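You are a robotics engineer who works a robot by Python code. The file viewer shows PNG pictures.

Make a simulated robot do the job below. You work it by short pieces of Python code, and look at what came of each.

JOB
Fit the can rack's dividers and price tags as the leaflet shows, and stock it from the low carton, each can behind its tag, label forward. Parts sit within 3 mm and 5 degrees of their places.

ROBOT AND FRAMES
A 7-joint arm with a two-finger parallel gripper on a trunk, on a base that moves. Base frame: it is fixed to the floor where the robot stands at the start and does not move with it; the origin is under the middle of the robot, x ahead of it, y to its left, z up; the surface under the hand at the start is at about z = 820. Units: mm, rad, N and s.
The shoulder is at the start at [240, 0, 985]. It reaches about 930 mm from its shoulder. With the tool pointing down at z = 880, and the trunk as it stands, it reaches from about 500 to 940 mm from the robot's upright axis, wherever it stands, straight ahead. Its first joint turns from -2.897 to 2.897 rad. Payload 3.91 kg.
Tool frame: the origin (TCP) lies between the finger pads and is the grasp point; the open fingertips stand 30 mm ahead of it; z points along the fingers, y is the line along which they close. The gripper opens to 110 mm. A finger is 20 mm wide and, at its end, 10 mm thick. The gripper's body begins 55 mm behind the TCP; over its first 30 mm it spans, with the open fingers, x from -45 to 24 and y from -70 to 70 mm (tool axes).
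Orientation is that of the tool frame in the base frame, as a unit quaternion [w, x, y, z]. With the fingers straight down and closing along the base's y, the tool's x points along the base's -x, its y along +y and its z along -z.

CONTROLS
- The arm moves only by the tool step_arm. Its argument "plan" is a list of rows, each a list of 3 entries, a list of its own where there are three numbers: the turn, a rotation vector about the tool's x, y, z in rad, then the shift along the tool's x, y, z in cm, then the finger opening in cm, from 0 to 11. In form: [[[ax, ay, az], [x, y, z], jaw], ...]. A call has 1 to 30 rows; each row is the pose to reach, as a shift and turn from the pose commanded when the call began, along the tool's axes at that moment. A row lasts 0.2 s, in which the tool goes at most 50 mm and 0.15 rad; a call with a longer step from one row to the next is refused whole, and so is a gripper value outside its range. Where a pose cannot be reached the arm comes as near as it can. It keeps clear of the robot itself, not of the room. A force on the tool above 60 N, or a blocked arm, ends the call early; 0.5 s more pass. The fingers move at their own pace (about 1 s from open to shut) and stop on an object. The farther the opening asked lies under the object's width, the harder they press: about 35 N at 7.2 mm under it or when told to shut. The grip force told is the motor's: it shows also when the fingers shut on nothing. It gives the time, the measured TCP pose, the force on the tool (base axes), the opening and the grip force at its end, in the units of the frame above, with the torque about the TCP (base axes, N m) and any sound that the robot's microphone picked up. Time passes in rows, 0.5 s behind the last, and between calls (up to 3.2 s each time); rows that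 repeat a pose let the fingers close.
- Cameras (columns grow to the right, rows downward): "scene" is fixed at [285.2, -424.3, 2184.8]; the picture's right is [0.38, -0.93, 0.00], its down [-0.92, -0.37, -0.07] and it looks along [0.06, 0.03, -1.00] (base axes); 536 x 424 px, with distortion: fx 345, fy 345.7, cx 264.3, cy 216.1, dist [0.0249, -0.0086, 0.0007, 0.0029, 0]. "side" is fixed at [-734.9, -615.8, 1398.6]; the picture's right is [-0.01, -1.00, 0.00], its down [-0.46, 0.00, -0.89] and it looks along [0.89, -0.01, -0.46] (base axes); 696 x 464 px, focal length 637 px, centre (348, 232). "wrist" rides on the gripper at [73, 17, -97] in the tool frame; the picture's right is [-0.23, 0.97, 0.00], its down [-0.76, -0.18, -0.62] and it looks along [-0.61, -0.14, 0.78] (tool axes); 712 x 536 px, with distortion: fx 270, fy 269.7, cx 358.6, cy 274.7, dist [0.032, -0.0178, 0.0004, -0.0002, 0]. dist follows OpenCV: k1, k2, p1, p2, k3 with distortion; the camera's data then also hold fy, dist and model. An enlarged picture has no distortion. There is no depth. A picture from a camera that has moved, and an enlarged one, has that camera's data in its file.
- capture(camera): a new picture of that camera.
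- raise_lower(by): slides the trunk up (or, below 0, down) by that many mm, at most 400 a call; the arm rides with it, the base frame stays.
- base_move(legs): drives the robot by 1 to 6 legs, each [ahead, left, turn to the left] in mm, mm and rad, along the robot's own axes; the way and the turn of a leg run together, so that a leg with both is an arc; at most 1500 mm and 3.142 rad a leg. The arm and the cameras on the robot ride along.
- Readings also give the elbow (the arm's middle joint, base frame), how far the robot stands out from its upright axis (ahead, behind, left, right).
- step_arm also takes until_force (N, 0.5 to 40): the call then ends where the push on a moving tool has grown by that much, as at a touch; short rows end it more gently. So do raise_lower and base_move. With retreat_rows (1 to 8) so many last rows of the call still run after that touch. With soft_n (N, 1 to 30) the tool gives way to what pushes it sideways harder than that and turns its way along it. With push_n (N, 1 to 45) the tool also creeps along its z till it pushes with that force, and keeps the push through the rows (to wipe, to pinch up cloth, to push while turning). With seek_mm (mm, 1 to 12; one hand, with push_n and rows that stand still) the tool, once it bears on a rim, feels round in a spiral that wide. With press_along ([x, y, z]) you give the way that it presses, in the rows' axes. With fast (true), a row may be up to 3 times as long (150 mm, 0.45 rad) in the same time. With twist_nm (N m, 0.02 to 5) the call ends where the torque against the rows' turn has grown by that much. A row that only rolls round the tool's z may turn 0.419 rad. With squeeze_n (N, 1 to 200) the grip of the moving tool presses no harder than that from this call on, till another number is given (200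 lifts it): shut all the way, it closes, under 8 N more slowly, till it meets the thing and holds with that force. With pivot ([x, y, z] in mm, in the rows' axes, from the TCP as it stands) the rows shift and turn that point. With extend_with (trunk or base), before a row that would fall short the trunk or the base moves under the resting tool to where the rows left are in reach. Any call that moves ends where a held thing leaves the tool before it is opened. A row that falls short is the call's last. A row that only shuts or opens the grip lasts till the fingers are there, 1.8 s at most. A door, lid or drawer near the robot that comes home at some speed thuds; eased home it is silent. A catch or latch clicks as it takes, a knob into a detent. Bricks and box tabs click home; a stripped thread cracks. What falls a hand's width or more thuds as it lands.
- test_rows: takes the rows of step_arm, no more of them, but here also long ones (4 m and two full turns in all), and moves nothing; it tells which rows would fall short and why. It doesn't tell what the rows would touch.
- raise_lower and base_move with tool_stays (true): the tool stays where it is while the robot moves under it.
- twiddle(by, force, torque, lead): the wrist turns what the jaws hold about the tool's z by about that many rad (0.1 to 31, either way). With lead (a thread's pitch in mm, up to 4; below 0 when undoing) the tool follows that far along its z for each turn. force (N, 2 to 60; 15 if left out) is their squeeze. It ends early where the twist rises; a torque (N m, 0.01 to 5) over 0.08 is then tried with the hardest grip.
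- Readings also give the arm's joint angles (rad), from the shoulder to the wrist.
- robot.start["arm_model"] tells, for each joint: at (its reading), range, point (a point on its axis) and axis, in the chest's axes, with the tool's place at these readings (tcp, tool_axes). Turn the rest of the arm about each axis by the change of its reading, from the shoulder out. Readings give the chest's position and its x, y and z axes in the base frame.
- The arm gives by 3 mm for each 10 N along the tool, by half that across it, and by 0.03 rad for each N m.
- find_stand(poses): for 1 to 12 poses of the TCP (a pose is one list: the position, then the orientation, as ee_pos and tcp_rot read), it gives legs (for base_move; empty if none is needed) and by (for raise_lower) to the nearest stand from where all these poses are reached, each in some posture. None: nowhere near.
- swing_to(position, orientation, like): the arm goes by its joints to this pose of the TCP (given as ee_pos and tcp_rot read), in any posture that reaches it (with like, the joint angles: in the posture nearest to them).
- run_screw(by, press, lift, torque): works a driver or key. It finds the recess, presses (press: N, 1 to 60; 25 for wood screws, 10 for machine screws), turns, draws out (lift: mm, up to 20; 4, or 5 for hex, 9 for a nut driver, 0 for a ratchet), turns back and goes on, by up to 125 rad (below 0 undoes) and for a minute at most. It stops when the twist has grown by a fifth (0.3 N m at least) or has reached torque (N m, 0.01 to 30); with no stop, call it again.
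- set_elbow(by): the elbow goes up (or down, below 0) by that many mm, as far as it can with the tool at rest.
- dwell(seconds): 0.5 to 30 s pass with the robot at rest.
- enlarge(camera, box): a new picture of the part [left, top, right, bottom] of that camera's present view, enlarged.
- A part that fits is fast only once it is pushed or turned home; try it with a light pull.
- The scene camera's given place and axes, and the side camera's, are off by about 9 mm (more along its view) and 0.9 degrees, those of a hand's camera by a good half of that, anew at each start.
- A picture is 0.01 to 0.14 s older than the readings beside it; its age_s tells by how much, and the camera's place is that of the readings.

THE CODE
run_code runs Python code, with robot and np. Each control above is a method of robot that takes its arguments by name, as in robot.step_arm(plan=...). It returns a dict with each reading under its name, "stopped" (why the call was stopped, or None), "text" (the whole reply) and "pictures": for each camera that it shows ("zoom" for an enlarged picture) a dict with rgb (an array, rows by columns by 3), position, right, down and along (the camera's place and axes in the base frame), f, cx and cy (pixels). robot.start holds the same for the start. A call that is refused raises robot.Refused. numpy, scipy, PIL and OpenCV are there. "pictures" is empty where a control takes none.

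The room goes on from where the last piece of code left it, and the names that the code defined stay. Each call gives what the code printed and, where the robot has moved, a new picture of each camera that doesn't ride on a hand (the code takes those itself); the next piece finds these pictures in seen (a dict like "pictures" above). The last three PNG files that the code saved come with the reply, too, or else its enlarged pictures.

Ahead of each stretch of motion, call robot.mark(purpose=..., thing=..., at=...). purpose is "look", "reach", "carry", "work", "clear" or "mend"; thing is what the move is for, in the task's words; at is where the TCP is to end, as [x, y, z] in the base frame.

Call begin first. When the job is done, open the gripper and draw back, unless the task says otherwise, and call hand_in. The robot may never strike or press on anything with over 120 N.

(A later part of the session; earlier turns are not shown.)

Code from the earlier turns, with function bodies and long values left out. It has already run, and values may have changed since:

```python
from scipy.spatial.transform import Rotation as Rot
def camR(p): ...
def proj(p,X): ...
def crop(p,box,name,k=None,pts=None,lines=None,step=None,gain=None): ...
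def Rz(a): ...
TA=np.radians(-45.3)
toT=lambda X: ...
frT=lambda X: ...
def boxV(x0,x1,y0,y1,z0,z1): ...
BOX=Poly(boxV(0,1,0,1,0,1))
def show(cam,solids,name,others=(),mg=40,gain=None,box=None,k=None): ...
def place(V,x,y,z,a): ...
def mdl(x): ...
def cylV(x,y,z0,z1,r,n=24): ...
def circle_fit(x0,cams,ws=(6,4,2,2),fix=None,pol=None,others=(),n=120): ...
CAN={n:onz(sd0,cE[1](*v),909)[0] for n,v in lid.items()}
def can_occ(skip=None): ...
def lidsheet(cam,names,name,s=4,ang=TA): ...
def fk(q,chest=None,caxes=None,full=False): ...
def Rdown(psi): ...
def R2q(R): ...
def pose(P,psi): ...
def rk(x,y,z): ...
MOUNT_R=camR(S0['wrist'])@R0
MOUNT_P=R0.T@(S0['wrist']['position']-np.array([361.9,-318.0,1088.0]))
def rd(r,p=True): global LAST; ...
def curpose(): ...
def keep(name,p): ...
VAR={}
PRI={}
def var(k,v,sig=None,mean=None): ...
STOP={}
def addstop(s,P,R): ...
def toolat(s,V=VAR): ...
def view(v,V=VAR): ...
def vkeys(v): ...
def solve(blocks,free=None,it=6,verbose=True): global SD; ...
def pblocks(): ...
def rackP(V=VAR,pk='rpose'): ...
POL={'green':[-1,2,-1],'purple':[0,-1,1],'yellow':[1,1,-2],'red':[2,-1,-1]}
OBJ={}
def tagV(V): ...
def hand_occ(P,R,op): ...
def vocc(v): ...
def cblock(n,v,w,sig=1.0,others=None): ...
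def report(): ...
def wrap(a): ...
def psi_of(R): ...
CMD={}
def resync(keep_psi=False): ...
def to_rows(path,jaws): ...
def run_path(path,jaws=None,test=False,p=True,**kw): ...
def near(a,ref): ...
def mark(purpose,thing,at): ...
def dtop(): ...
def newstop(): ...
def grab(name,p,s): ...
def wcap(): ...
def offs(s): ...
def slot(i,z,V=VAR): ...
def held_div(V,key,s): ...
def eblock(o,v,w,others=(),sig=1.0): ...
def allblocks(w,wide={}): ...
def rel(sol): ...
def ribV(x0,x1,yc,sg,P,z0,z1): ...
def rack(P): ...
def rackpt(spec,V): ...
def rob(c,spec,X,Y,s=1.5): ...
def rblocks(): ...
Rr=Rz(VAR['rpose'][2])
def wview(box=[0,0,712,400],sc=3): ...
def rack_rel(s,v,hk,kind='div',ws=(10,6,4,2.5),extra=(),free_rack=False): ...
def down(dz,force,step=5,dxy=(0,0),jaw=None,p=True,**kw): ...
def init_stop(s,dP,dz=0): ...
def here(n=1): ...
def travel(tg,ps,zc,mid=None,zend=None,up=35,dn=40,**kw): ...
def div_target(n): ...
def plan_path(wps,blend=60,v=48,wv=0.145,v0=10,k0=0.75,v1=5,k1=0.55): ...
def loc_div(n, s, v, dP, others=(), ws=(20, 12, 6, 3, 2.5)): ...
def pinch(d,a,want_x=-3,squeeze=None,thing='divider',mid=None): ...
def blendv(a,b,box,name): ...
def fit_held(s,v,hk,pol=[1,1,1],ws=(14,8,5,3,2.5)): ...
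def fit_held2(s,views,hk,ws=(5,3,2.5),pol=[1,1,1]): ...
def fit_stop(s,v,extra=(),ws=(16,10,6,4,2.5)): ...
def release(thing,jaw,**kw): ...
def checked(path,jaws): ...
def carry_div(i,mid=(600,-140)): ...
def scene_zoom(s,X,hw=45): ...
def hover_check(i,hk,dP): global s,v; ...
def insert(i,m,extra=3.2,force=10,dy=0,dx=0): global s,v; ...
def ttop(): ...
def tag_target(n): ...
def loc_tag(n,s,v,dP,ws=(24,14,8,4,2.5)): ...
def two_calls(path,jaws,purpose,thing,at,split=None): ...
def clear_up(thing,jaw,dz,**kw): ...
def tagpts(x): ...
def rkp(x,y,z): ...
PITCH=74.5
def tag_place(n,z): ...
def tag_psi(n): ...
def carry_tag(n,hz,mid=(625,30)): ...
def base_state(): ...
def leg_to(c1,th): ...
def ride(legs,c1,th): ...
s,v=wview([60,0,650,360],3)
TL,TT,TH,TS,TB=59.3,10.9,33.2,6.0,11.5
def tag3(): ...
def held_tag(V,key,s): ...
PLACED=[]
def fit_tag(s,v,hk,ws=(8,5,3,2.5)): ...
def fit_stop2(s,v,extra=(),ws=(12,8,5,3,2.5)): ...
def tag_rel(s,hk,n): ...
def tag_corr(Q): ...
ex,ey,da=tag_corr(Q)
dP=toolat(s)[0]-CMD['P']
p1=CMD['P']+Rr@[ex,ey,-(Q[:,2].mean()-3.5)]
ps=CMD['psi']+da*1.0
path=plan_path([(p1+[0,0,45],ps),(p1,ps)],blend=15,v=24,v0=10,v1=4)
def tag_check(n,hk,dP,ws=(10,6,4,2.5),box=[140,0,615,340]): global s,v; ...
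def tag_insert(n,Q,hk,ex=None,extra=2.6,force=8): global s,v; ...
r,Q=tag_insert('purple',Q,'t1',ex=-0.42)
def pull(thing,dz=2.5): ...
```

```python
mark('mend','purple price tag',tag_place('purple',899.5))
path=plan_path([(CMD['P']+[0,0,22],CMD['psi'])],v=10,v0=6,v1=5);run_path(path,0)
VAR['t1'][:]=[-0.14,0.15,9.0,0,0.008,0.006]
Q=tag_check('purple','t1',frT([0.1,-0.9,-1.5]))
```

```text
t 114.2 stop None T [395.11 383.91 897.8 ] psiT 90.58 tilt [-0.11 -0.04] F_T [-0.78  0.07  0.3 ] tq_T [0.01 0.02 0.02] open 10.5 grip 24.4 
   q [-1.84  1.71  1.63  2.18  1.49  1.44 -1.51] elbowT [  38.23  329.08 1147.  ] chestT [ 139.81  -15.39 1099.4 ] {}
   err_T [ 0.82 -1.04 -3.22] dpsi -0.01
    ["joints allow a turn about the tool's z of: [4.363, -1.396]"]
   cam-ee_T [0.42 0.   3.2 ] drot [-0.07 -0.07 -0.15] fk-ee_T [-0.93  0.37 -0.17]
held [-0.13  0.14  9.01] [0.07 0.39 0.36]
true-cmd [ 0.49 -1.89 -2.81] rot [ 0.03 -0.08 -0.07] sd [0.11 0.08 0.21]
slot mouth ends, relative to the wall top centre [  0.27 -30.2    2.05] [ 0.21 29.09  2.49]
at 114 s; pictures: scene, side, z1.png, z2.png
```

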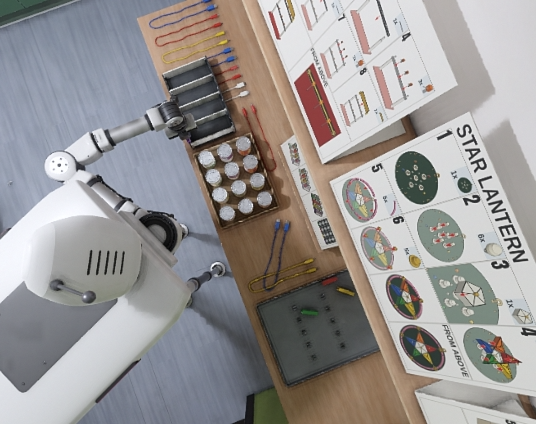

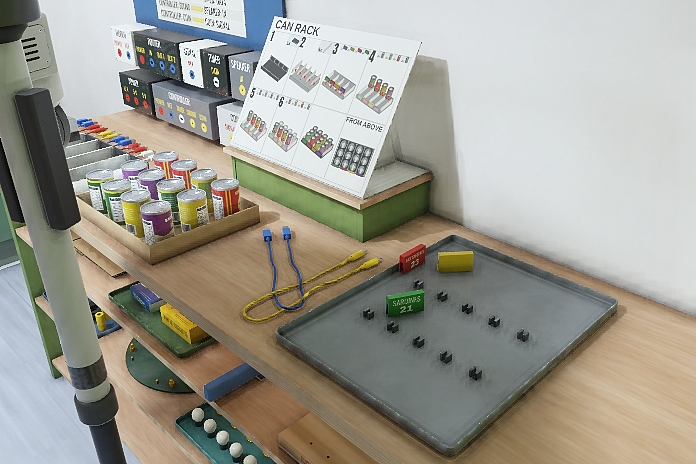

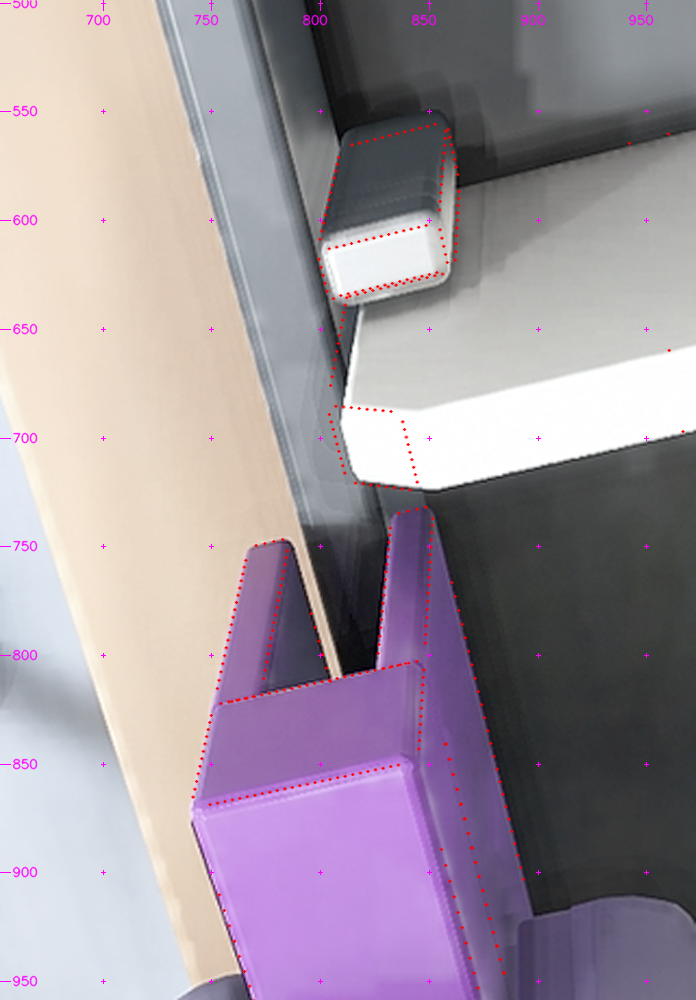

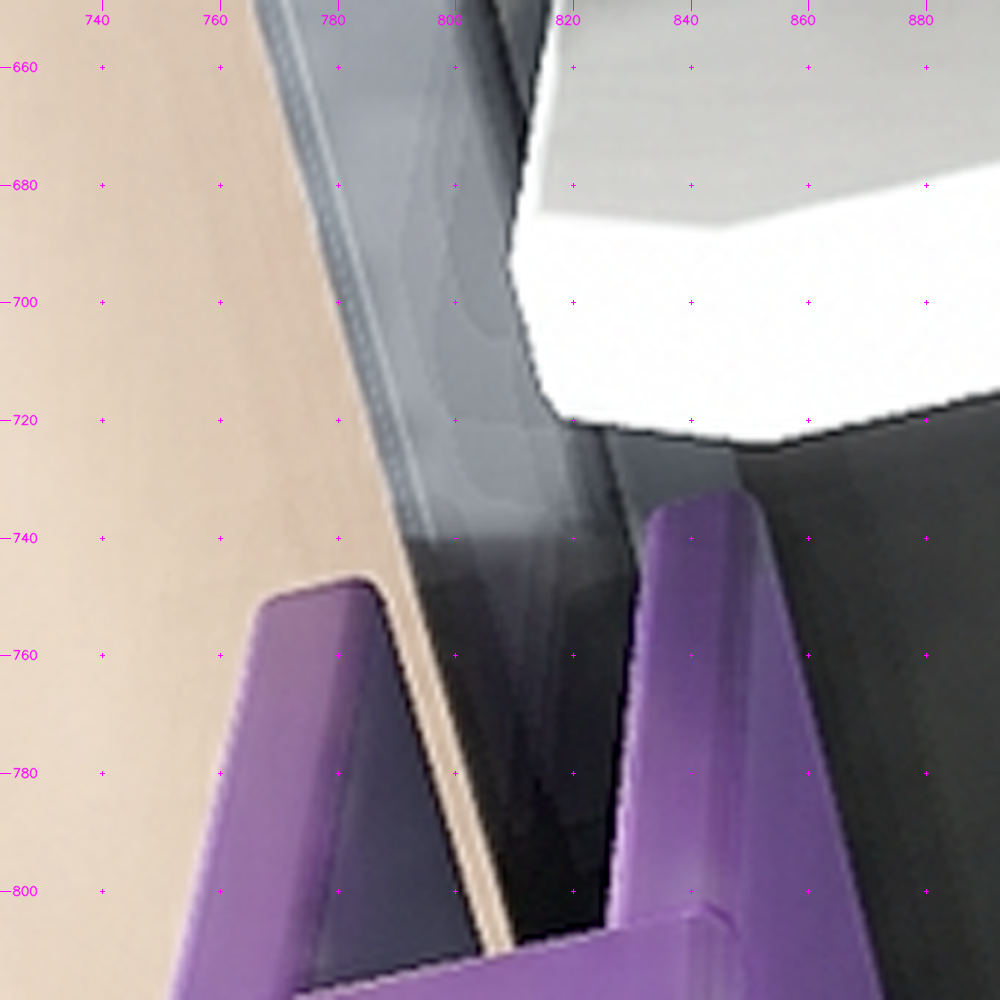

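```python
def tag_insert(n,Q,hk,ex=None,extra=3.5,force=16,purpose='work'):
    global s,v
    e=tag_corr(Q);ex=e[0] if ex is None else ex;dP=toolat(s)[0]-CMD['P'];h=Q[:,2].mean();dz=h+(TH-TB)+extra
    zs=np.r_[np.linspace(0,max(h-1.5,.5),max(2,int(np.ceil((h-1.5)/4))+1))[1:],np.linspace(max(h-1.5,.5),dz,8)[1:]]
    path=np.array([np.r_[CMD['P']+Rr@[ex,e[1],-z],CMD['psi']+0.7*e[2]] for z in zs]);checked(path,0)
    mark(purpose,n+' price tag',tag_place(n,874.5));r=run_path(path,0,until_force=force)
    if r['stopped']: CMD['P']=np.r_[path[-1][:2],r['ee_pos'][2]-dP[2]];CMD['psi']=path[-1][3]
    m_,s_=PRI[hk];PRI[hk]=(VAR[hk].copy(),np.array([.3,.05,.3,.002,.003,.002]))
    Q=tag_check(n,hk,dP+[0,0,0 if r['stopped'] else extra]);print('seated would be',-(TH-TB));return r,Q
r,Q=tag_insert('purple',Q,'t1',ex=-0.15,purpose='mend')
```

```text
t 116.0 stop None T [393.69 384.75 875.2 ] psiT 90.58 tilt [-0.06 -0.15] F_T [0.62 2.34 7.2 ] tq_T [-0.23  0.04 -0.03] open 10.5 grip 25.0 
   q [-1.83  1.68  1.69  2.18  1.54  1.41 -1.52] elbowT [  41.56  328.04 1134.3 ] chestT [ 139.24  -15.25 1100.8 ] {'heard': 'snap'}
   err_T [-0.45 -0.75  1.65] dpsi 0.02
    ["joints allow a turn about the tool's z of: [4.538, -1.396]", 'heard: snap']
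   cam-ee_T [ 0.14 -0.2   0.62] drot [-0.01 -0.14 -0.  ] fk-ee_T [-0.61  0.48  0.53]
held [-0.12  0.14  8.94] [0.05 0.34 0.4 ]
true-cmd [ 0.38 -1.57  1.78] rot [ 0.01 -0.09 -0.06] sd [0.09 0.05 0.17]
slot mouth ends, relative to the wall top centre [ -0.01 -29.43 -20.67] [ -0.03  29.87 -20.4 ]
seated would be -21.700000000000003
at 116 s; pictures: scene, side, z1.png, z2.png
```

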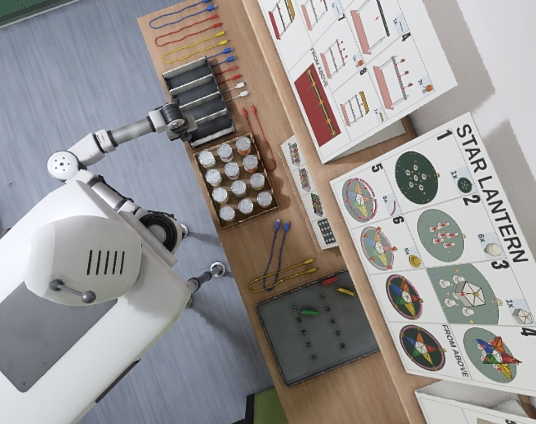

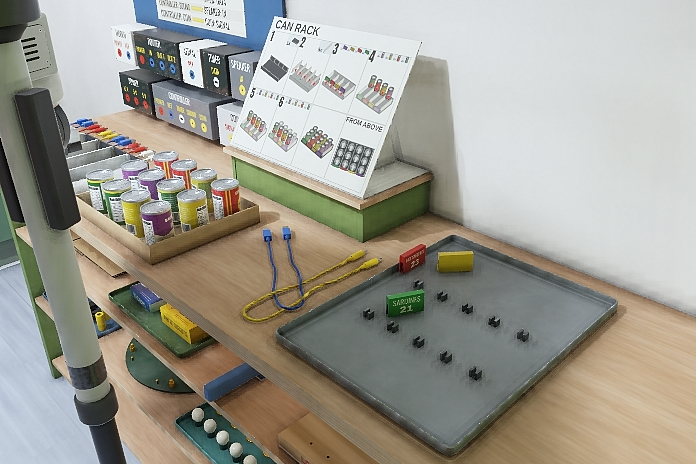

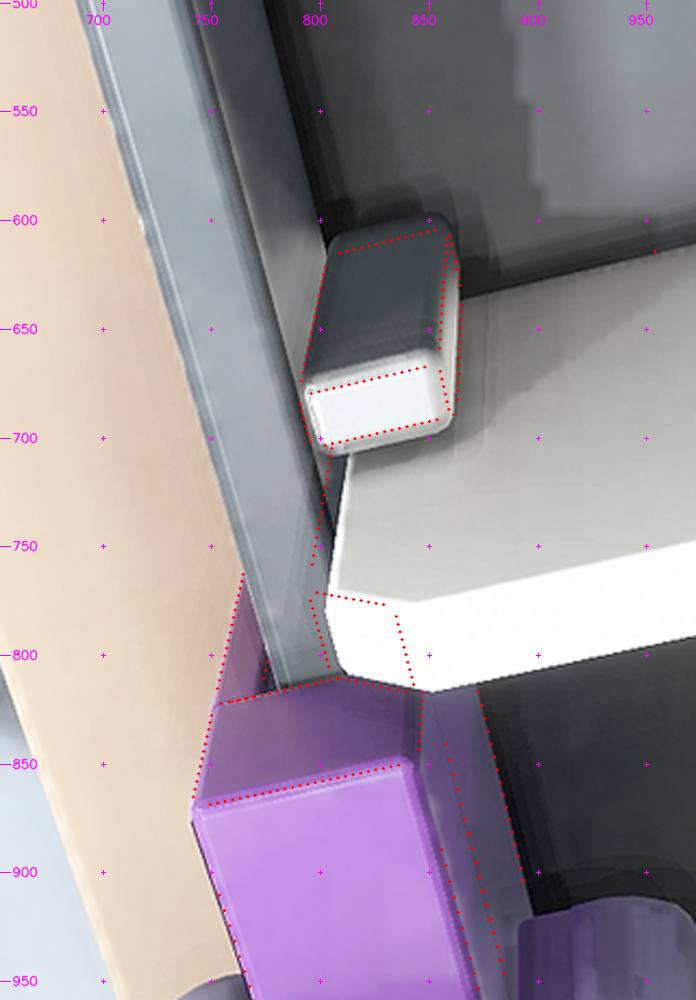

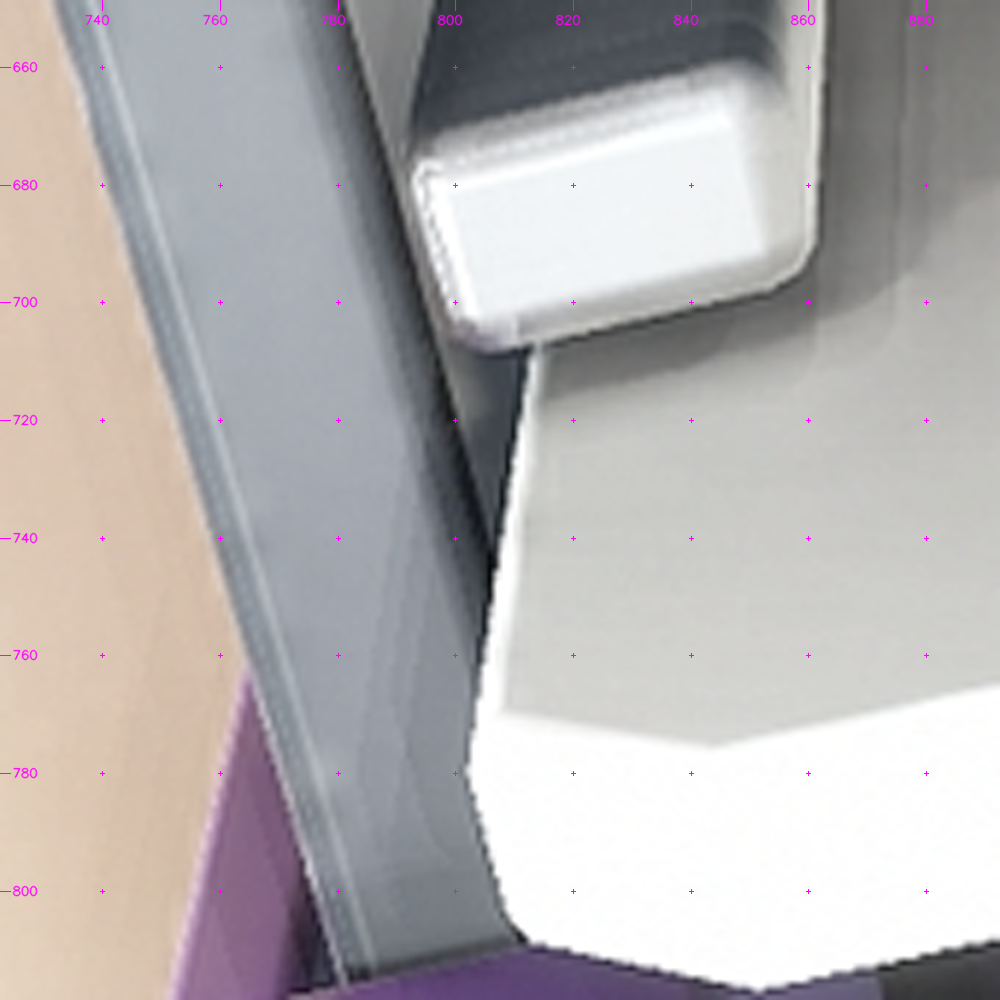

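```python
def pull(thing,dz):
    mark('work',thing,CMD['P']+[0,0,dz])
    path=np.array([np.r_[CMD['P']+[0,0,z],CMD['psi']] for z in(dz*.45,dz*.75,dz*.9,dz,dz,dz)]);return run_path(path,0)
r=pull('purple price tag',4.7)
```

```text
t 117.3 stop None T [393.69 384.75 875.3 ] psiT 90.58 tilt [ 0.04 -0.11] F_T [-1.7   1.26 -4.2 ] tq_T [ 0.01 -0.01  0.01] open 10.5 grip 24.8 
   q [-1.83  1.68  1.69  2.18  1.54  1.41 -1.52] elbowT [  40.5   327.11 1136.  ] chestT [ 139.45  -14.9  1100.6 ] {'mean force': [-0.49, 2.87, -3.92]}
   err_T [-0.45 -0.75 -2.95] dpsi 0.02
    ['mean force: [-0.49, 2.87, -3.92]', "joints allow a turn about the tool's z of: [4.538, -1.396]"]
at 117 s; pictures: scene, side
```

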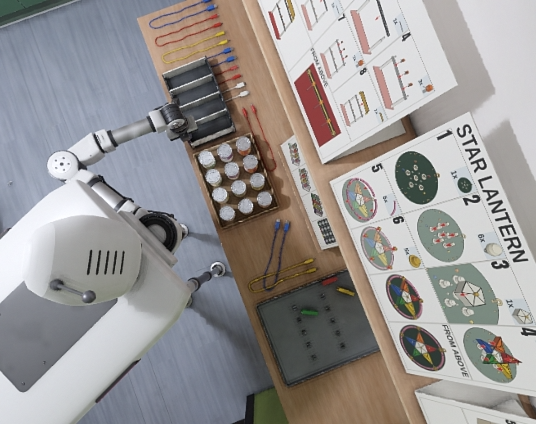

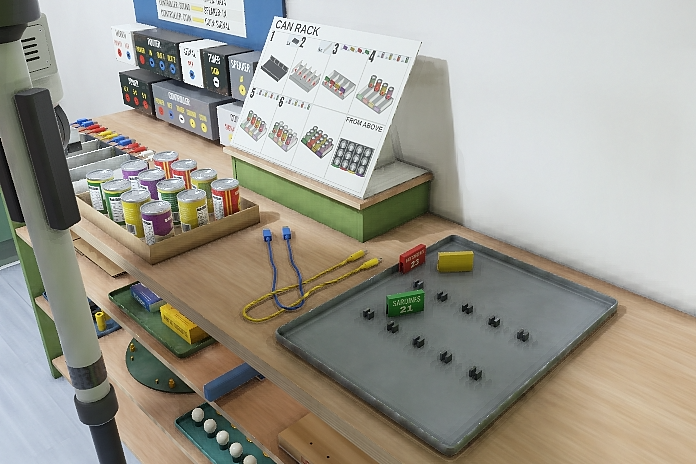

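```python
DRACK=frT([0.3,-1.6,-2.0])
release('purple price tag',24)
top=rkp(0,-2*PITCH,872.5+30)-DRACK
path=plan_path([(np.r_[CMD['P'][:2],922],CMD['psi']),(top+[0,0,18],CMD['psi']),(top+[0,0,5],CMD['psi'])],blend=[(18,25),(25,10)],v=32,v1=6);checked(path,24)
print(toT(path[:,:3]))
mark('reach','divider',top+DRACK);run_path(path,24)
mark('work','divider',top+DRACK)
r=down(15,22,step=3)
```

```text
['mean force: [0.12, 0.59, 0.19]', "joints allow a turn about the tool's z of: [4.363, -1.396]"]
[[394.13 385.5  892.22]
 [399.65 383.3  917.29]
 [427.18 372.3  922.18]
 [455.34 361.05 922.33]
 [475.36 353.06 921.64]
 [486.02 348.8  916.72]
 [487.36 348.26 909.5 ]]
t 120.3 stop None T [488.07 348.34 909.8 ] psiT 90.58 tilt [ 0.04 -0.11] F_T [-0.14 -0.99 -0.1 ] tq_T [ 0.03 -0.03  0.  ] open 24.4 grip 0.2 
   q [-1.56  1.74  1.62  2.12  1.46  1.44 -1.73] elbowT [ 129.76  364.7  1157.7 ] chestT [ 139.45  -15.04 1100.7 ] {}
   err_T [0.71 0.07 0.3 ] dpsi 0.02
    ["joints allow a turn about the tool's z of: [4.712, -1.222]"]
t 121.6 stop None T [487.58 346.85 901.6 ] psiT 90.48 tilt [-0.15  0.06] F_T [ 0.2   2.19 21.9 ] tq_T [ 0.07  0.18 -0.07] open 23.9 grip 0.0 
   q [-1.56  1.73  1.64  2.12  1.48  1.43 -1.73] elbowT [ 130.74  366.69 1154.4 ] chestT [ 137.9   -15.61 1101.5 ] {}
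   err_T [ 0.22 -1.41  7.1 ] dpsi -0.08
    ["joints allow a turn about the tool's z of: [4.712, -1.222]"]
at 122 s; pictures: scene, side
```

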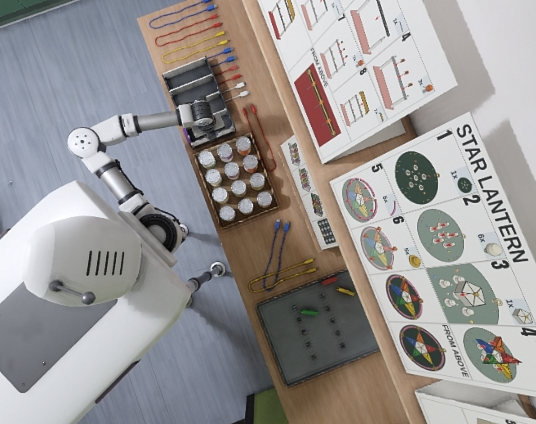

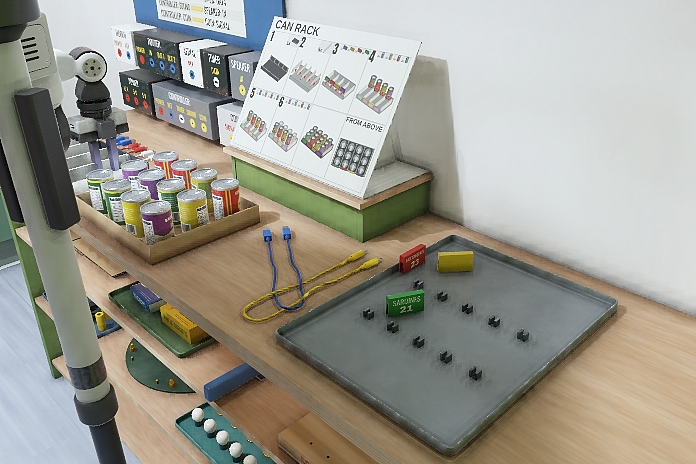

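```python
def gridbox(x0,x1,y0,y1,z0,z1,st=8):
    g=[np.linspace(a,b,max(2,int(abs(b-a)/st)+1)) for a,b in((x0,x1),(y0,y1),(z0,z1))];P=np.stack(np.meshgrid(*g),-1).reshape(-1,3)
    on=np.isclose(P,[x0,y0,z0]).any(1)|np.isclose(P,[x1,y1,z1]).any(1);return P[on]
HBODY=np.vstack([gridbox(-45,25,-70,70,-100,-53,12),gridbox(58,112,-8,45,-140,-80,12),gridbox(-55,55,-55,55,-265,-100,25)])
def handpts(op):
    F=[]
    for s_ in(1,-1): F+=[gridbox(-10,10,s_*op/2,s_*(op/2+10),0,30,5),gridbox(-11.5,11.5,s_*op/2,s_*(op/2+16.5),-53,0,6)]
    return np.vstack(F)
def sdbox(Pt,lo,hi):
    d=np.maximum(np.array(lo)-Pt,Pt-np.array(hi));return np.linalg.norm(np.maximum(d,0),axis=1)+np.minimum(d.max(1),0)
def sdcyl(Pw,c,z0,z1,r=27.2):
    d=np.c_[np.hypot(*(Pw[:,:2]-c[:2]).T)-r,np.maximum(z0-Pw[:,2],Pw[:,2]-z1)];return np.linalg.norm(np.maximum(d,0),axis=1)+np.minimum(d.max(1),0)
CANPOS={n:np.r_[VAR[n],907.8] for n in CAN}
def clearance(path,jaws,held=None,skip=(),sub=3,pr=True):
    jaws=np.broadcast_to(jaws,len(path));full=np.vstack([here(),path]);jw=np.r_[CMD['jaw'] if held is None else jaws[0],jaws];best={}
    for t in np.linspace(0,len(path),len(path)*sub+1):
        p=np.array([np.interp(t,np.arange(len(full)),full[:,j]) for j in range(4)]);op=np.interp(t,np.arange(len(full)),jw)
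        H=np.vstack([HBODY,handpts(op)]+([] if held is None else [held]));Pw=H@Rdown(p[3]).T+p[:3];Pt=toT(Pw)
        dl=np.c_[(704.5+0.563*(Pt[:,2]-917)-Pt[:,0])*.871,np.maximum(-222-Pt[:,1],Pt[:,1]-200),Pt[:,2]-1200]
        o={'leaflet':(np.linalg.norm(np.maximum(dl,0),axis=1)+np.minimum(dl.max(1),0)).min(),'riser':sdbox(Pt,[688,-228,820],[901,205,912]).min(),'wall':901-Pt[:,0].max()}
        for n,c_ in CANPOS.items():
            if n not in skip and np.hypot(*(c_[:2]-p[:2]))<190: o[n]=sdcyl(Pw,c_,825,c_[2]).min()
        Pr=(Pw-rkp(0,0,0))@Rz(VAR['rpose'][2])
        if 'divs' not in skip: o['divs']=min(sdbox(Pr,[-90,(j-2)*PITCH-2,828],[90,(j-2)*PITCH+2,872.5]).min() for j in range(5))
        for k,d_ in o.items():
            if d_<best.get(k,(1e9,))[0]: best[k]=(round(float(d_),1),round(float(t),1))
    out=dict(sorted(best.items(),key=lambda kv:kv[1][0])[:5])
    if pr: print('clearance',out)
    return out
def travel2(tg,ps,zc,mids=(),zend=None,up=35,dn=40,mb=200,**kw):
    p0=CMD['P'];ps0=CMD['psi'];pts=[np.r_[p0[:2],zc]]+[np.r_[frT([*m_,0])[:2],zc+4] for m_ in mids]+[np.r_[tg[:2],zend or zc]]
    L=np.r_[0,np.cumsum(np.linalg.norm(np.diff(pts,axis=0),axis=1))];f=L/L[-1]
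    wps=[(p,ps0+(ps-ps0)*a) for p,a in zip(pts,f)]+[(np.array(tg),ps)]
    return plan_path(wps,blend=[(up,60)]+[mb]*len(mids)+[(70,dn)],**kw)
DTRAY=frT([0.5,-0.5,-0.5])
tg,ps=tag_target('yellow');print(np.degrees(ps-TA))
path=travel2(tg-DTRAY,ps,962,mids=[(575,40),(630,-260)],zend=948,v=49,up=40,dn=35);print(len(path))
jw=np.interp(np.arange(len(path)),[3,7],[24,32]);clearance(path,jw);checked(path,jw)
```

```text
-40.74456604839316
23
clearance {'divs': (-0.6, 0.0), 'P2': (24.1, 3.3), 'P3': (25.9, 5.0), 'R2': (26.3, 5.7), 'Y3': (26.8, 6.7)}
at 122 s; pictures: scene, side
```

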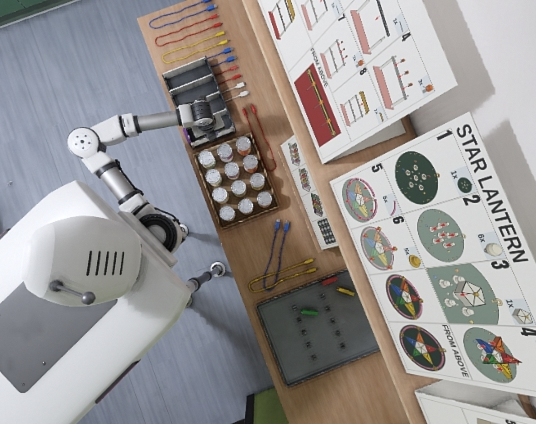

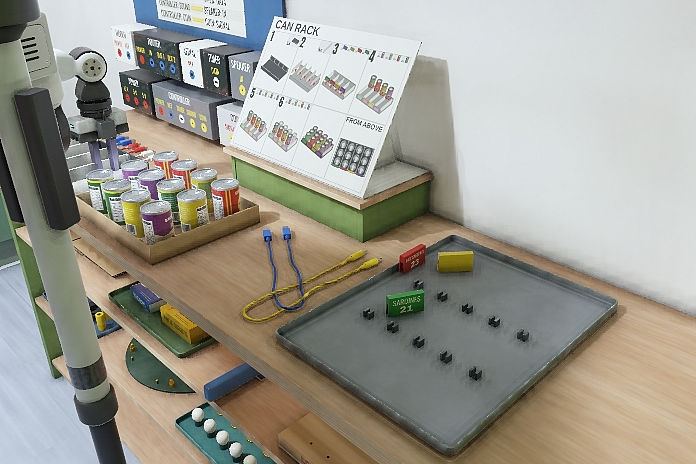

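```python
mark('reach','yellow price tag',tg);run_path(path,jw)
def best_pose():
    w=robot.capture(camera='wrist')['pictures']['wrist'];Rc=camR(w).T@MOUNT_R;P,R=curpose()
    return (w['position']-Rc@MOUNT_P+P+fk(LAST['joint angles'],np.array(LAST['chest position']),LAST['chest axes'])[0])/3
def loc_tag2(n,hk,dP):
    global s,v
    s,v=wview([230,60,467,330],3);est=0.6*best_pose()+0.4*(CMD['P']+dP);VAR['s_'+s][3:]=est-STOP[s][0];P,R=toolat(s)
    d=R.T@(np.r_[VAR[n][:2],ttop()]-P);a=wrap(2*(VAR[n][2]-psi_of(R)))/2;tl=Rot.from_matrix(R.T@Rdown(psi_of(R))).as_rotvec()
    var(hk,[*d,tl[0],tl[1],-a],[3,3,1.5,.004,.004,.02]);print('start',d)
    OBJ['held'+s]=dict(keys=[hk,'s_'+s],f=lambda V:[(BOX,(boxV(-TL/2,TL/2,-TT/2,TT/2,0,TH)@Rot.from_rotvec(V[hk][3:]).as_matrix().T+V[hk][:3])@R.T+P)],sil=True,pol=POL[n],nmax=100)
    for w in(20,12,6): solve([eblock('held'+s,v,w,(),1.0)],free=[hk],it=3,verbose=False)
    fit_tag(s,v,hk,ws=(8,5,3,2.5));show(view(v),OBJ['held'+s]['f'](VAR),'z1.png',vocc(v),box=[150,250,620,812])
    return VAR[hk][:3].copy(),-VAR[hk][5]
d,a=loc_tag2('yellow','t2',DTRAY)
```

```text
t 126.6 stop None T [ 740.87 -410.    869.8 ] psiT -40.97 tilt [0. 0.] F_T [ 0.99 -0.28  0.3 ] tq_T [-0.01 -0.   -0.01] open 32.6 grip 0.0 
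   q [ 0.62  1.6   1.71  0.98  1.47  1.47 -0.48] elbowT [ 574.3   -89.98 1107.  ] chestT [ 139.17  -15.04 1100.8 ] {}
   err_T [ 0.49 -0.84 -0.66] dpsi -0.23
    ["joints allow a turn about the tool's z of: [3.491, -2.443]"]
   cam-ee_T [-0.84 -0.93  1.44] drot [ 0.   -0.16 -0.12] fk-ee_T [-1.66 -0.2  -0.47]
start [ 0.1  -0.66 12.1 ]
held [ 1.47 -0.4  11.96] [-0.05  0.19 -0.11]
at 127 s; pictures: scene, side, z1.png
```

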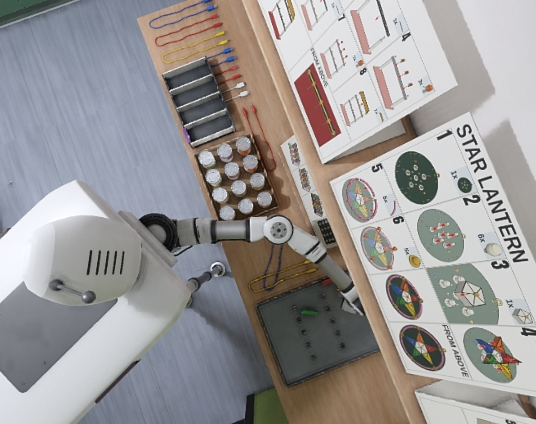

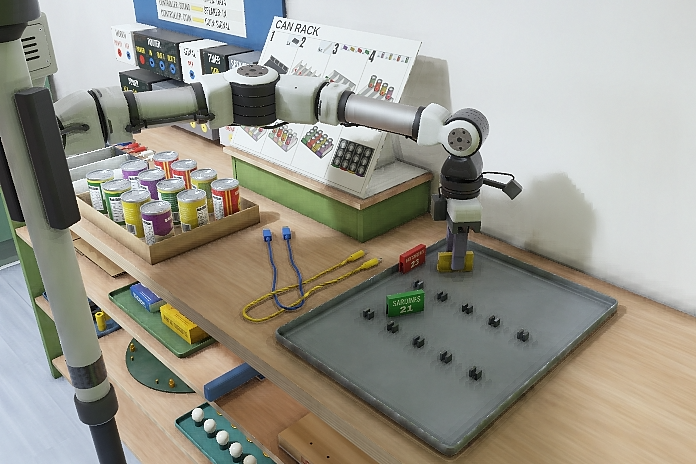

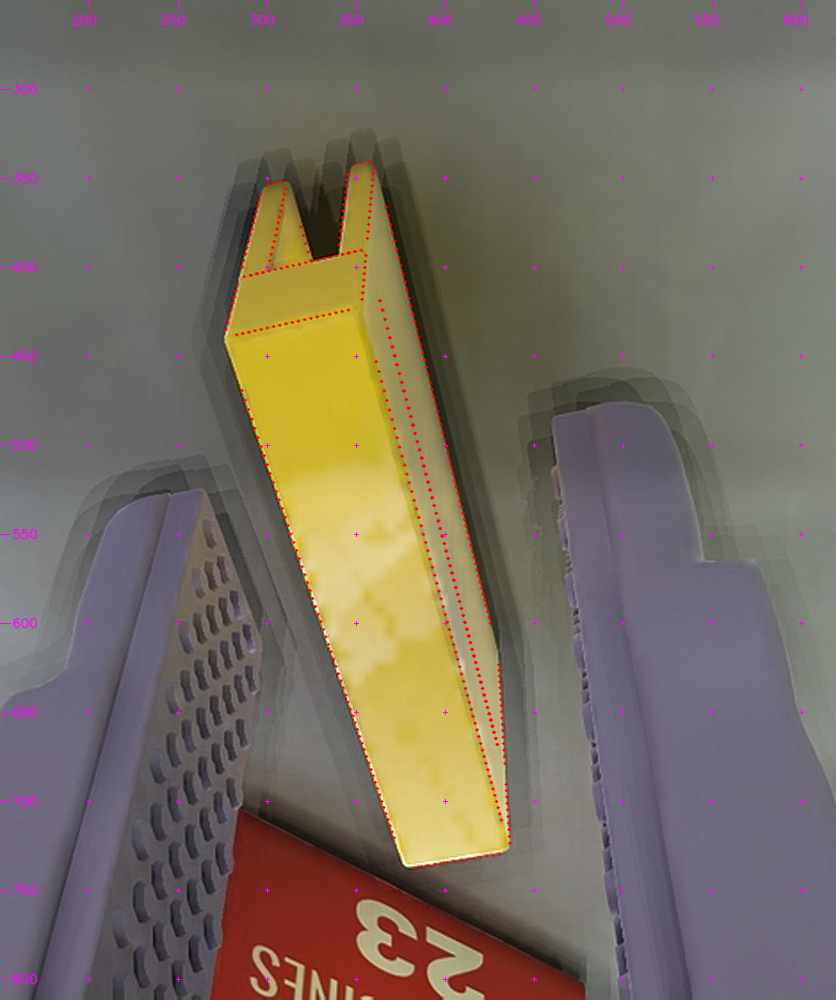

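```python
r=pinch(d-[0,0.1,0],a,want_x=0,squeeze=28,thing='yellow price tag',mid=22)
assert 9.5<r['opening']<11.5
PLACED[:]=[(BOX,place(boxV(-TT/2,TT/2,-TL/2,TL/2,0,TH),*tag_place('purple',0)[:2],rackP()['zr']-20.6,VAR['rpose'][2]))]
def carry_tag(n,hz,mids):
    hov=tag_place(n,rackP()['zr']+8+33.2+hz)-DRACK
    path=travel2(hov,tag_psi(n)+np.radians(.15),975,mids=mids,up=45,dn=30,v1=5,k1=.55,v=49,v0=7,k0=.7);print(len(path))
    T_=toT(path[:,:3]);print('min radius',np.hypot(T_[:,0]-232,T_[:,1]-22).min())
    cl=clearance(path,10.5,held=gridbox(-TL/2,TL/2,-5.5,5.5,hz,hz+TH,5));checked(path,0)
    assert all(v_[0]>12 for k_,v_ in cl.items() if k_!='divs')
    mark('carry',n+' price tag',tag_place(n,866.3+hz));run_path(path,0)
hz=d[2]
carry_tag('yellow',hz,[(630,-260),(575,60)])
var('t2',[0,0.14,hz,0,0.003,0],[1.5,.3,2,.01,.02,.01])
Q=tag_check('yellow','t2',DRACK,ws=(14,10,6,4,2.5))
```

```text
t 127.9 stop None T [ 741.08 -410.21  871.2 ] psiT -40.57 tilt [0.08 0.08] F_T [ 0.35 -0.21  0.1 ] tq_T [-0.03 -0.   -0.01] open 10.6 grip 25.4 
   q [ 0.62  1.6   1.71  0.97  1.47  1.47 -0.48] elbowT [ 574.44  -90.97 1107.7 ] chestT [ 139.17  -15.04 1100.8 ] {}
   err_T [-0.74 -0.47  0.74] dpsi 0.07
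    ["joints allow a turn about the tool's z of: [3.491, -2.443]"]
27
min radius 325.3576349450686
clearance {'divs': (4.0, 27.0), 'G1': (23.6, 19.7), 'P2': (23.9, 19.0), 'P3': (24.4, 18.0), 'G3': (25.0, 16.3)}
t 133.7 stop None T [395.64 457.67 906.8 ] psiT 90.22 tilt [0.11 0.04] F_T [-0.    0.14 -1.2 ] tq_T [ 0.    0.   -0.05] open 10.6 grip 25.1 
   q [-1.78  1.65  1.6   1.95  1.51  1.52 -1.33] elbowT [  55.3   337.37 1127.8 ] chestT [ 139.17  -15.04 1101.2 ] {}
   err_T [ 1.35 -2.17 -2.08] dpsi -0.03
    ["joints allow a turn about the tool's z of: [4.189, -1.571]"]
   cam-ee_T [-0.84 -0.24  0.88] drot [-0.02 -0.19  0.04] fk-ee_T [-1.47  0.36 -1.25]
held [-0.25 -0.33 14.23] [-0.29  0.42  0.22]
true-cmd [ 0.97 -3.33 -2.92] rot [ 0.07 -0.13 -0.11] sd [0.1  0.07 0.21]
slot mouth ends, relative to the wall top centre [  0.35 -31.24   4.5 ] [ 0.57 28.06  5.12]
at 134 s; pictures: scene, side, z1.png, z2.png
```

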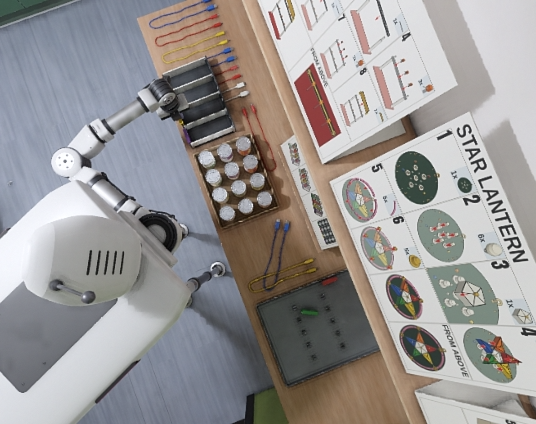

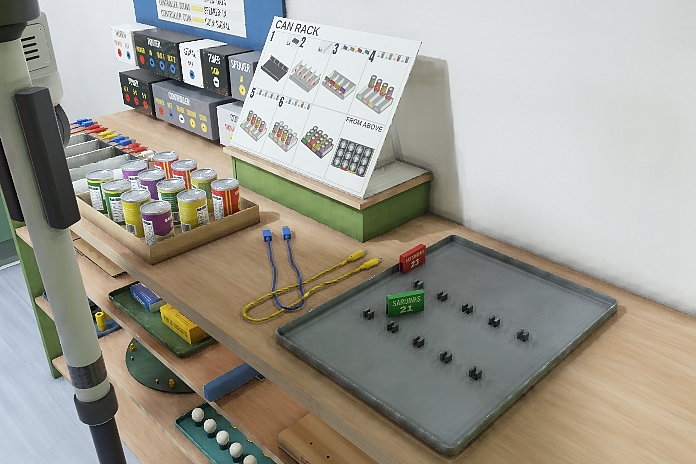

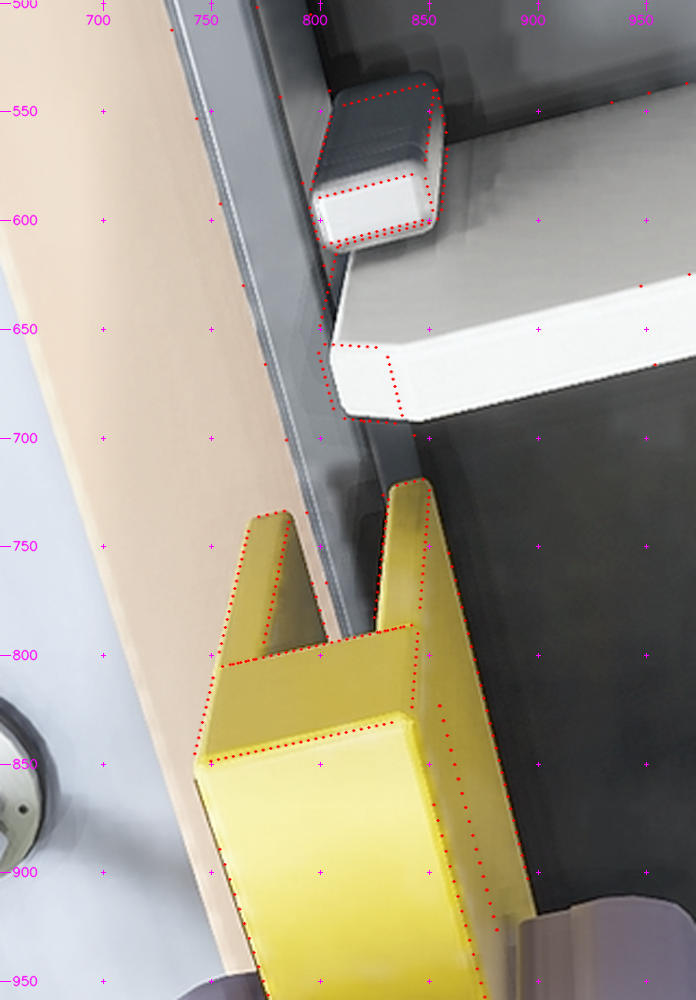

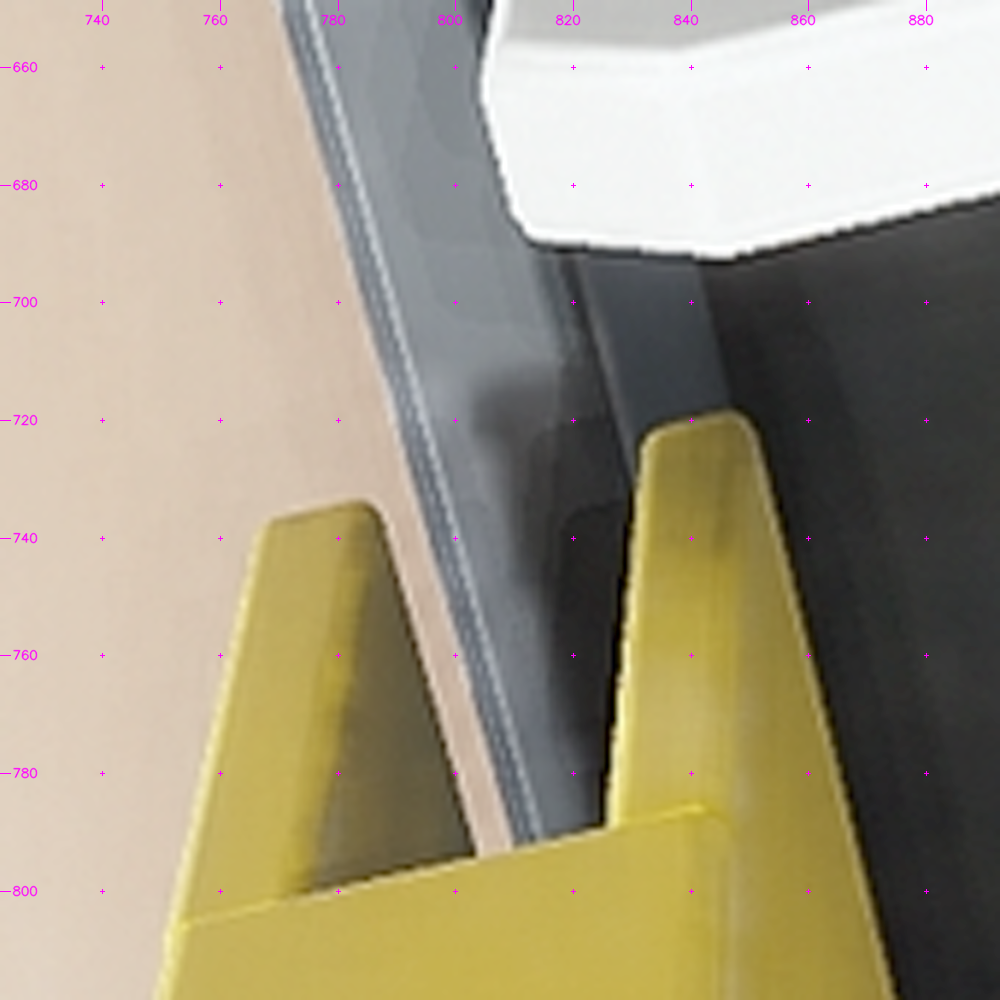

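```python
r,Q=tag_insert('yellow',Q,'t2',ex=-0.35,extra=3.8)
```

```text
t 135.6 stop None T [393.93 460.63 879.4 ] psiT 90.22 tilt [0.11 0.04] F_T [-0.84 -1.28  2.2 ] tq_T [-0.01 -0.02 -0.01] open 10.6 grip 25.5 
   q [-1.78  1.62  1.65  1.94  1.56  1.48 -1.33] elbowT [  56.2   339.71 1113.  ] chestT [ 139.1   -15.11 1101.2 ] {}
   err_T [-0.01 -0.8   0.83] dpsi -0.18
    ["joints allow a turn about the tool's z of: [4.189, -1.571]"]
   cam-ee_T [ 1.25 -1.47  1.03] drot [-0.05 -0.16 -0.04] fk-ee_T [-0.98 -0.1  -0.8 ]
held [-0.29 -0.34 14.23] [-0.31  0.4   0.18]
true-cmd [ 0.62 -2.87  0.34] rot [ 0.03 -0.17 -0.12] sd [0.08 0.05 0.18]
slot mouth ends, relative to the wall top centre [ -0.3  -29.23 -22.55] [ -0.11  30.06 -21.94]
seated would be -21.700000000000003
at 136 s; pictures: scene, side, z1.png, z2.png
```

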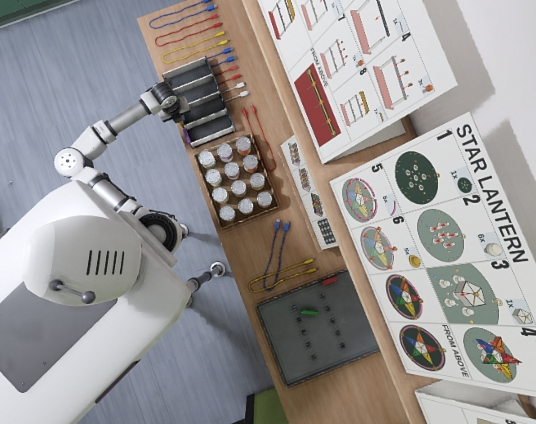

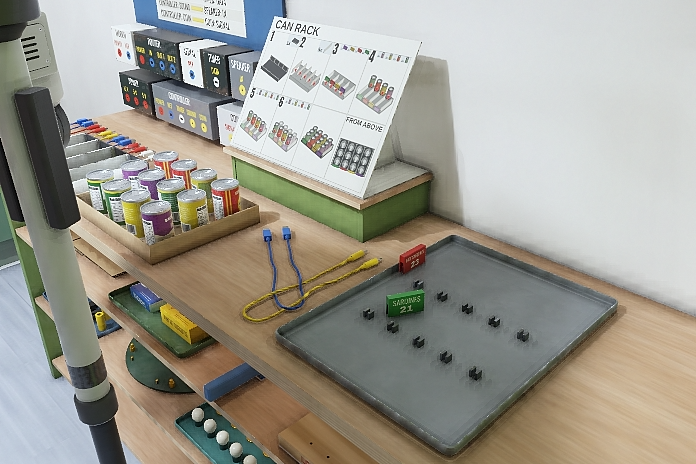

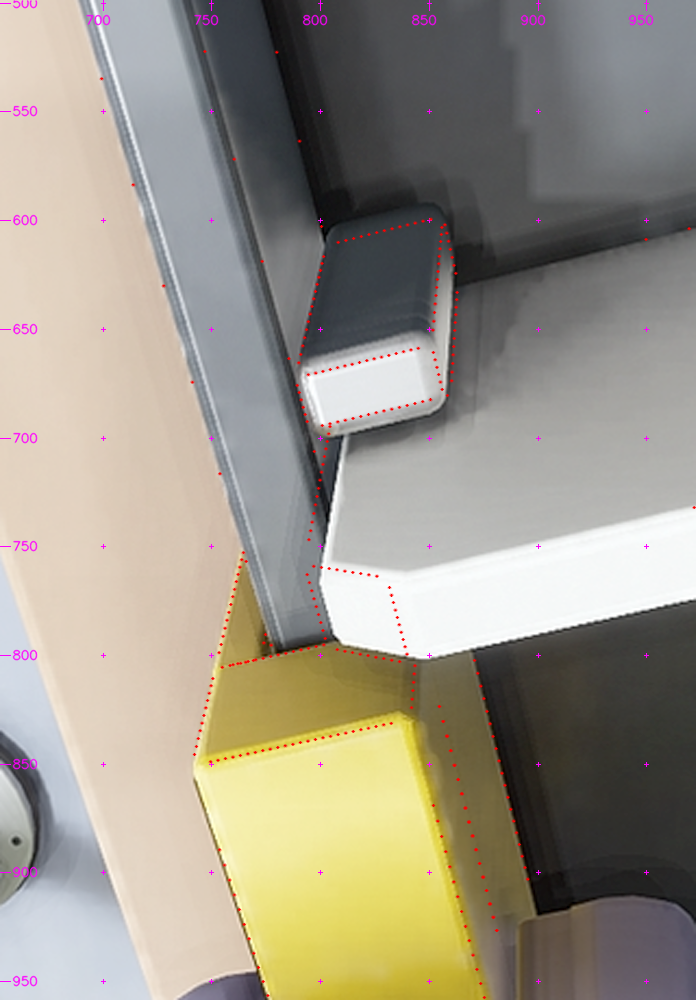

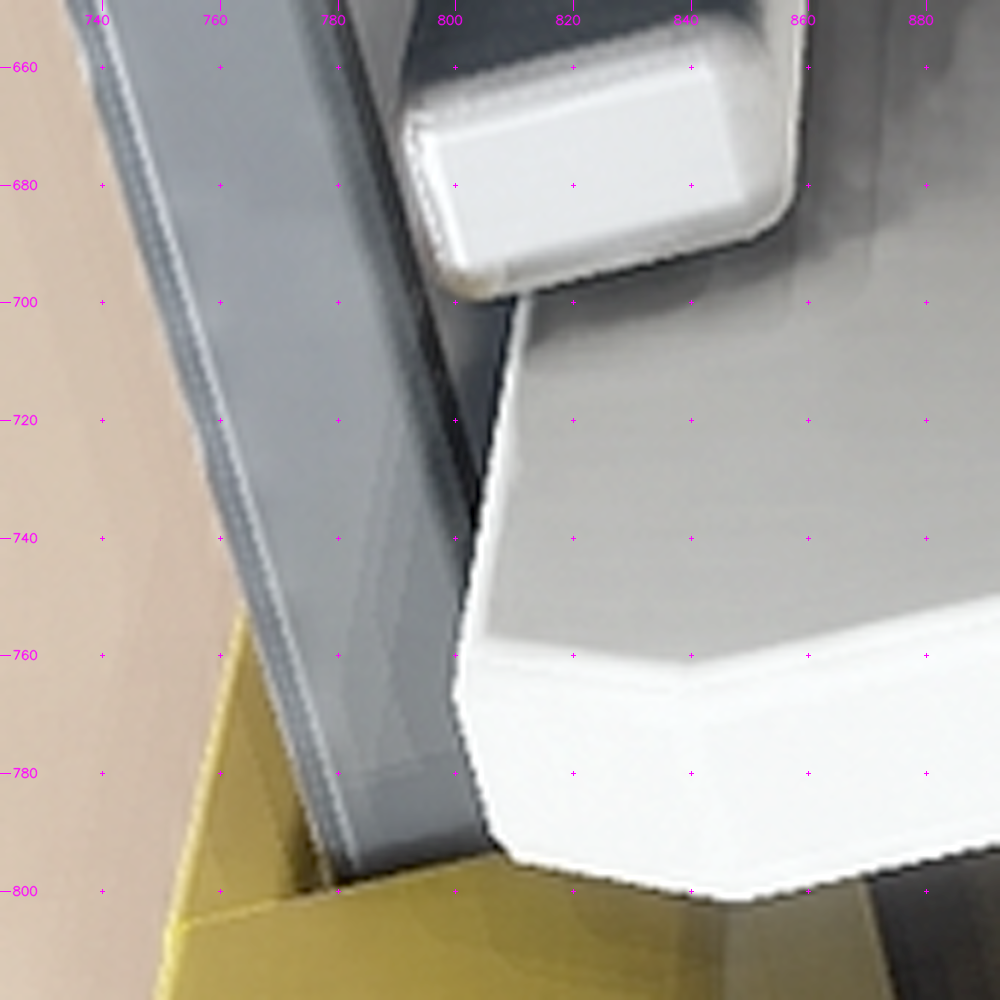

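```python
mark('work','yellow price tag',tag_place('yellow',878.5))
r=down(3.2,14,step=1.6)
```

```text
t 136.2 stop None T [393.16 458.71 878.1 ] psiT 90.22 tilt [0.11 0.04] F_T [-2.67 -4.12  7.8 ] tq_T [-0.07  0.01 -0.03] open 10.6 grip 25.5 
   q [-1.78  1.61  1.65  1.94  1.56  1.48 -1.33] elbowT [  56.2   339.71 1113.  ] chestT [ 139.53  -16.1  1102.4 ] {'heard': 'snap'}
   err_T [-0.78 -2.71  2.73] dpsi -0.18
    ["joints allow a turn about the tool's z of: [4.189, -1.571]", 'heard: snap']
at 136 s; pictures: scene, side
```

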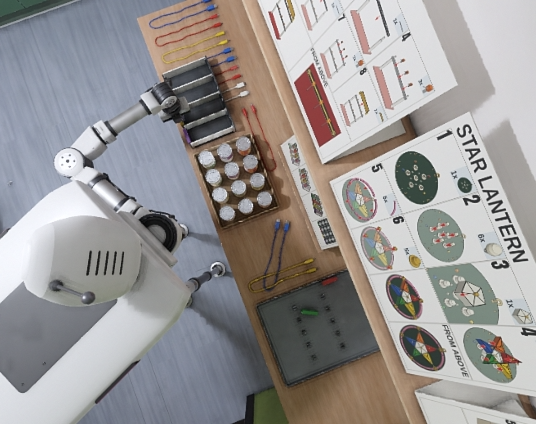

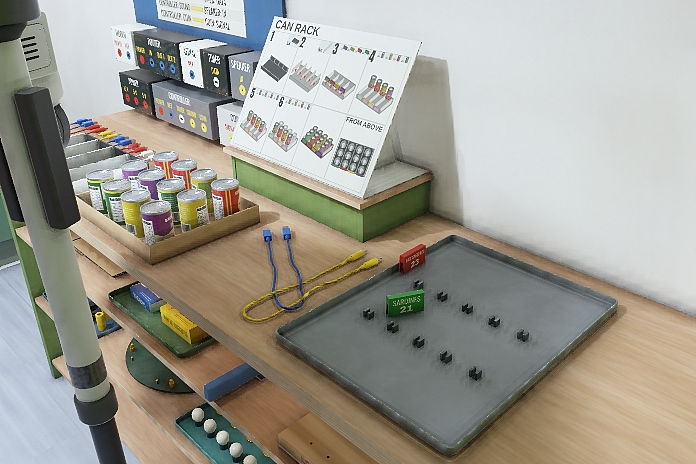

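```python
def pull(thing,want=2.0):
    F=np.array(LAST['force']);dz=(F[2]+want)/2.45;dl=np.r_[F[:2]/6.5,0]
    mark('work',thing,CMD['P']+[0,0,dz])
    path=np.array([np.r_[CMD['P']+dl+[0,0,z],CMD['psi']] for z in(dz*.5,dz*.85,dz,dz,dz)]);return run_path(path,0)
r=pull('yellow price tag')
```

```text
t 137.3 stop None T [393.16 458.71 878.1 ] psiT 90.22 tilt [0. 0.] F_T [-0.12 -3.54  1.6 ] tq_T [-0.04  0.02  0.02] open 10.6 grip 25.1 
   q [-1.78  1.62  1.65  1.94  1.56  1.48 -1.33] elbowT [  53.93  341.25 1117.3 ] chestT [ 139.6  -15.6 1100.8] {'mean force': [-2.79, -1.09, 0.36]}
   err_T [-0.37 -2.08 -1.27] dpsi -0.18
    ['mean force: [-2.79, -1.09, 0.36]', "joints allow a turn about the tool's z of: [4.189, -1.571]"]
at 137 s; pictures: scene, side
```

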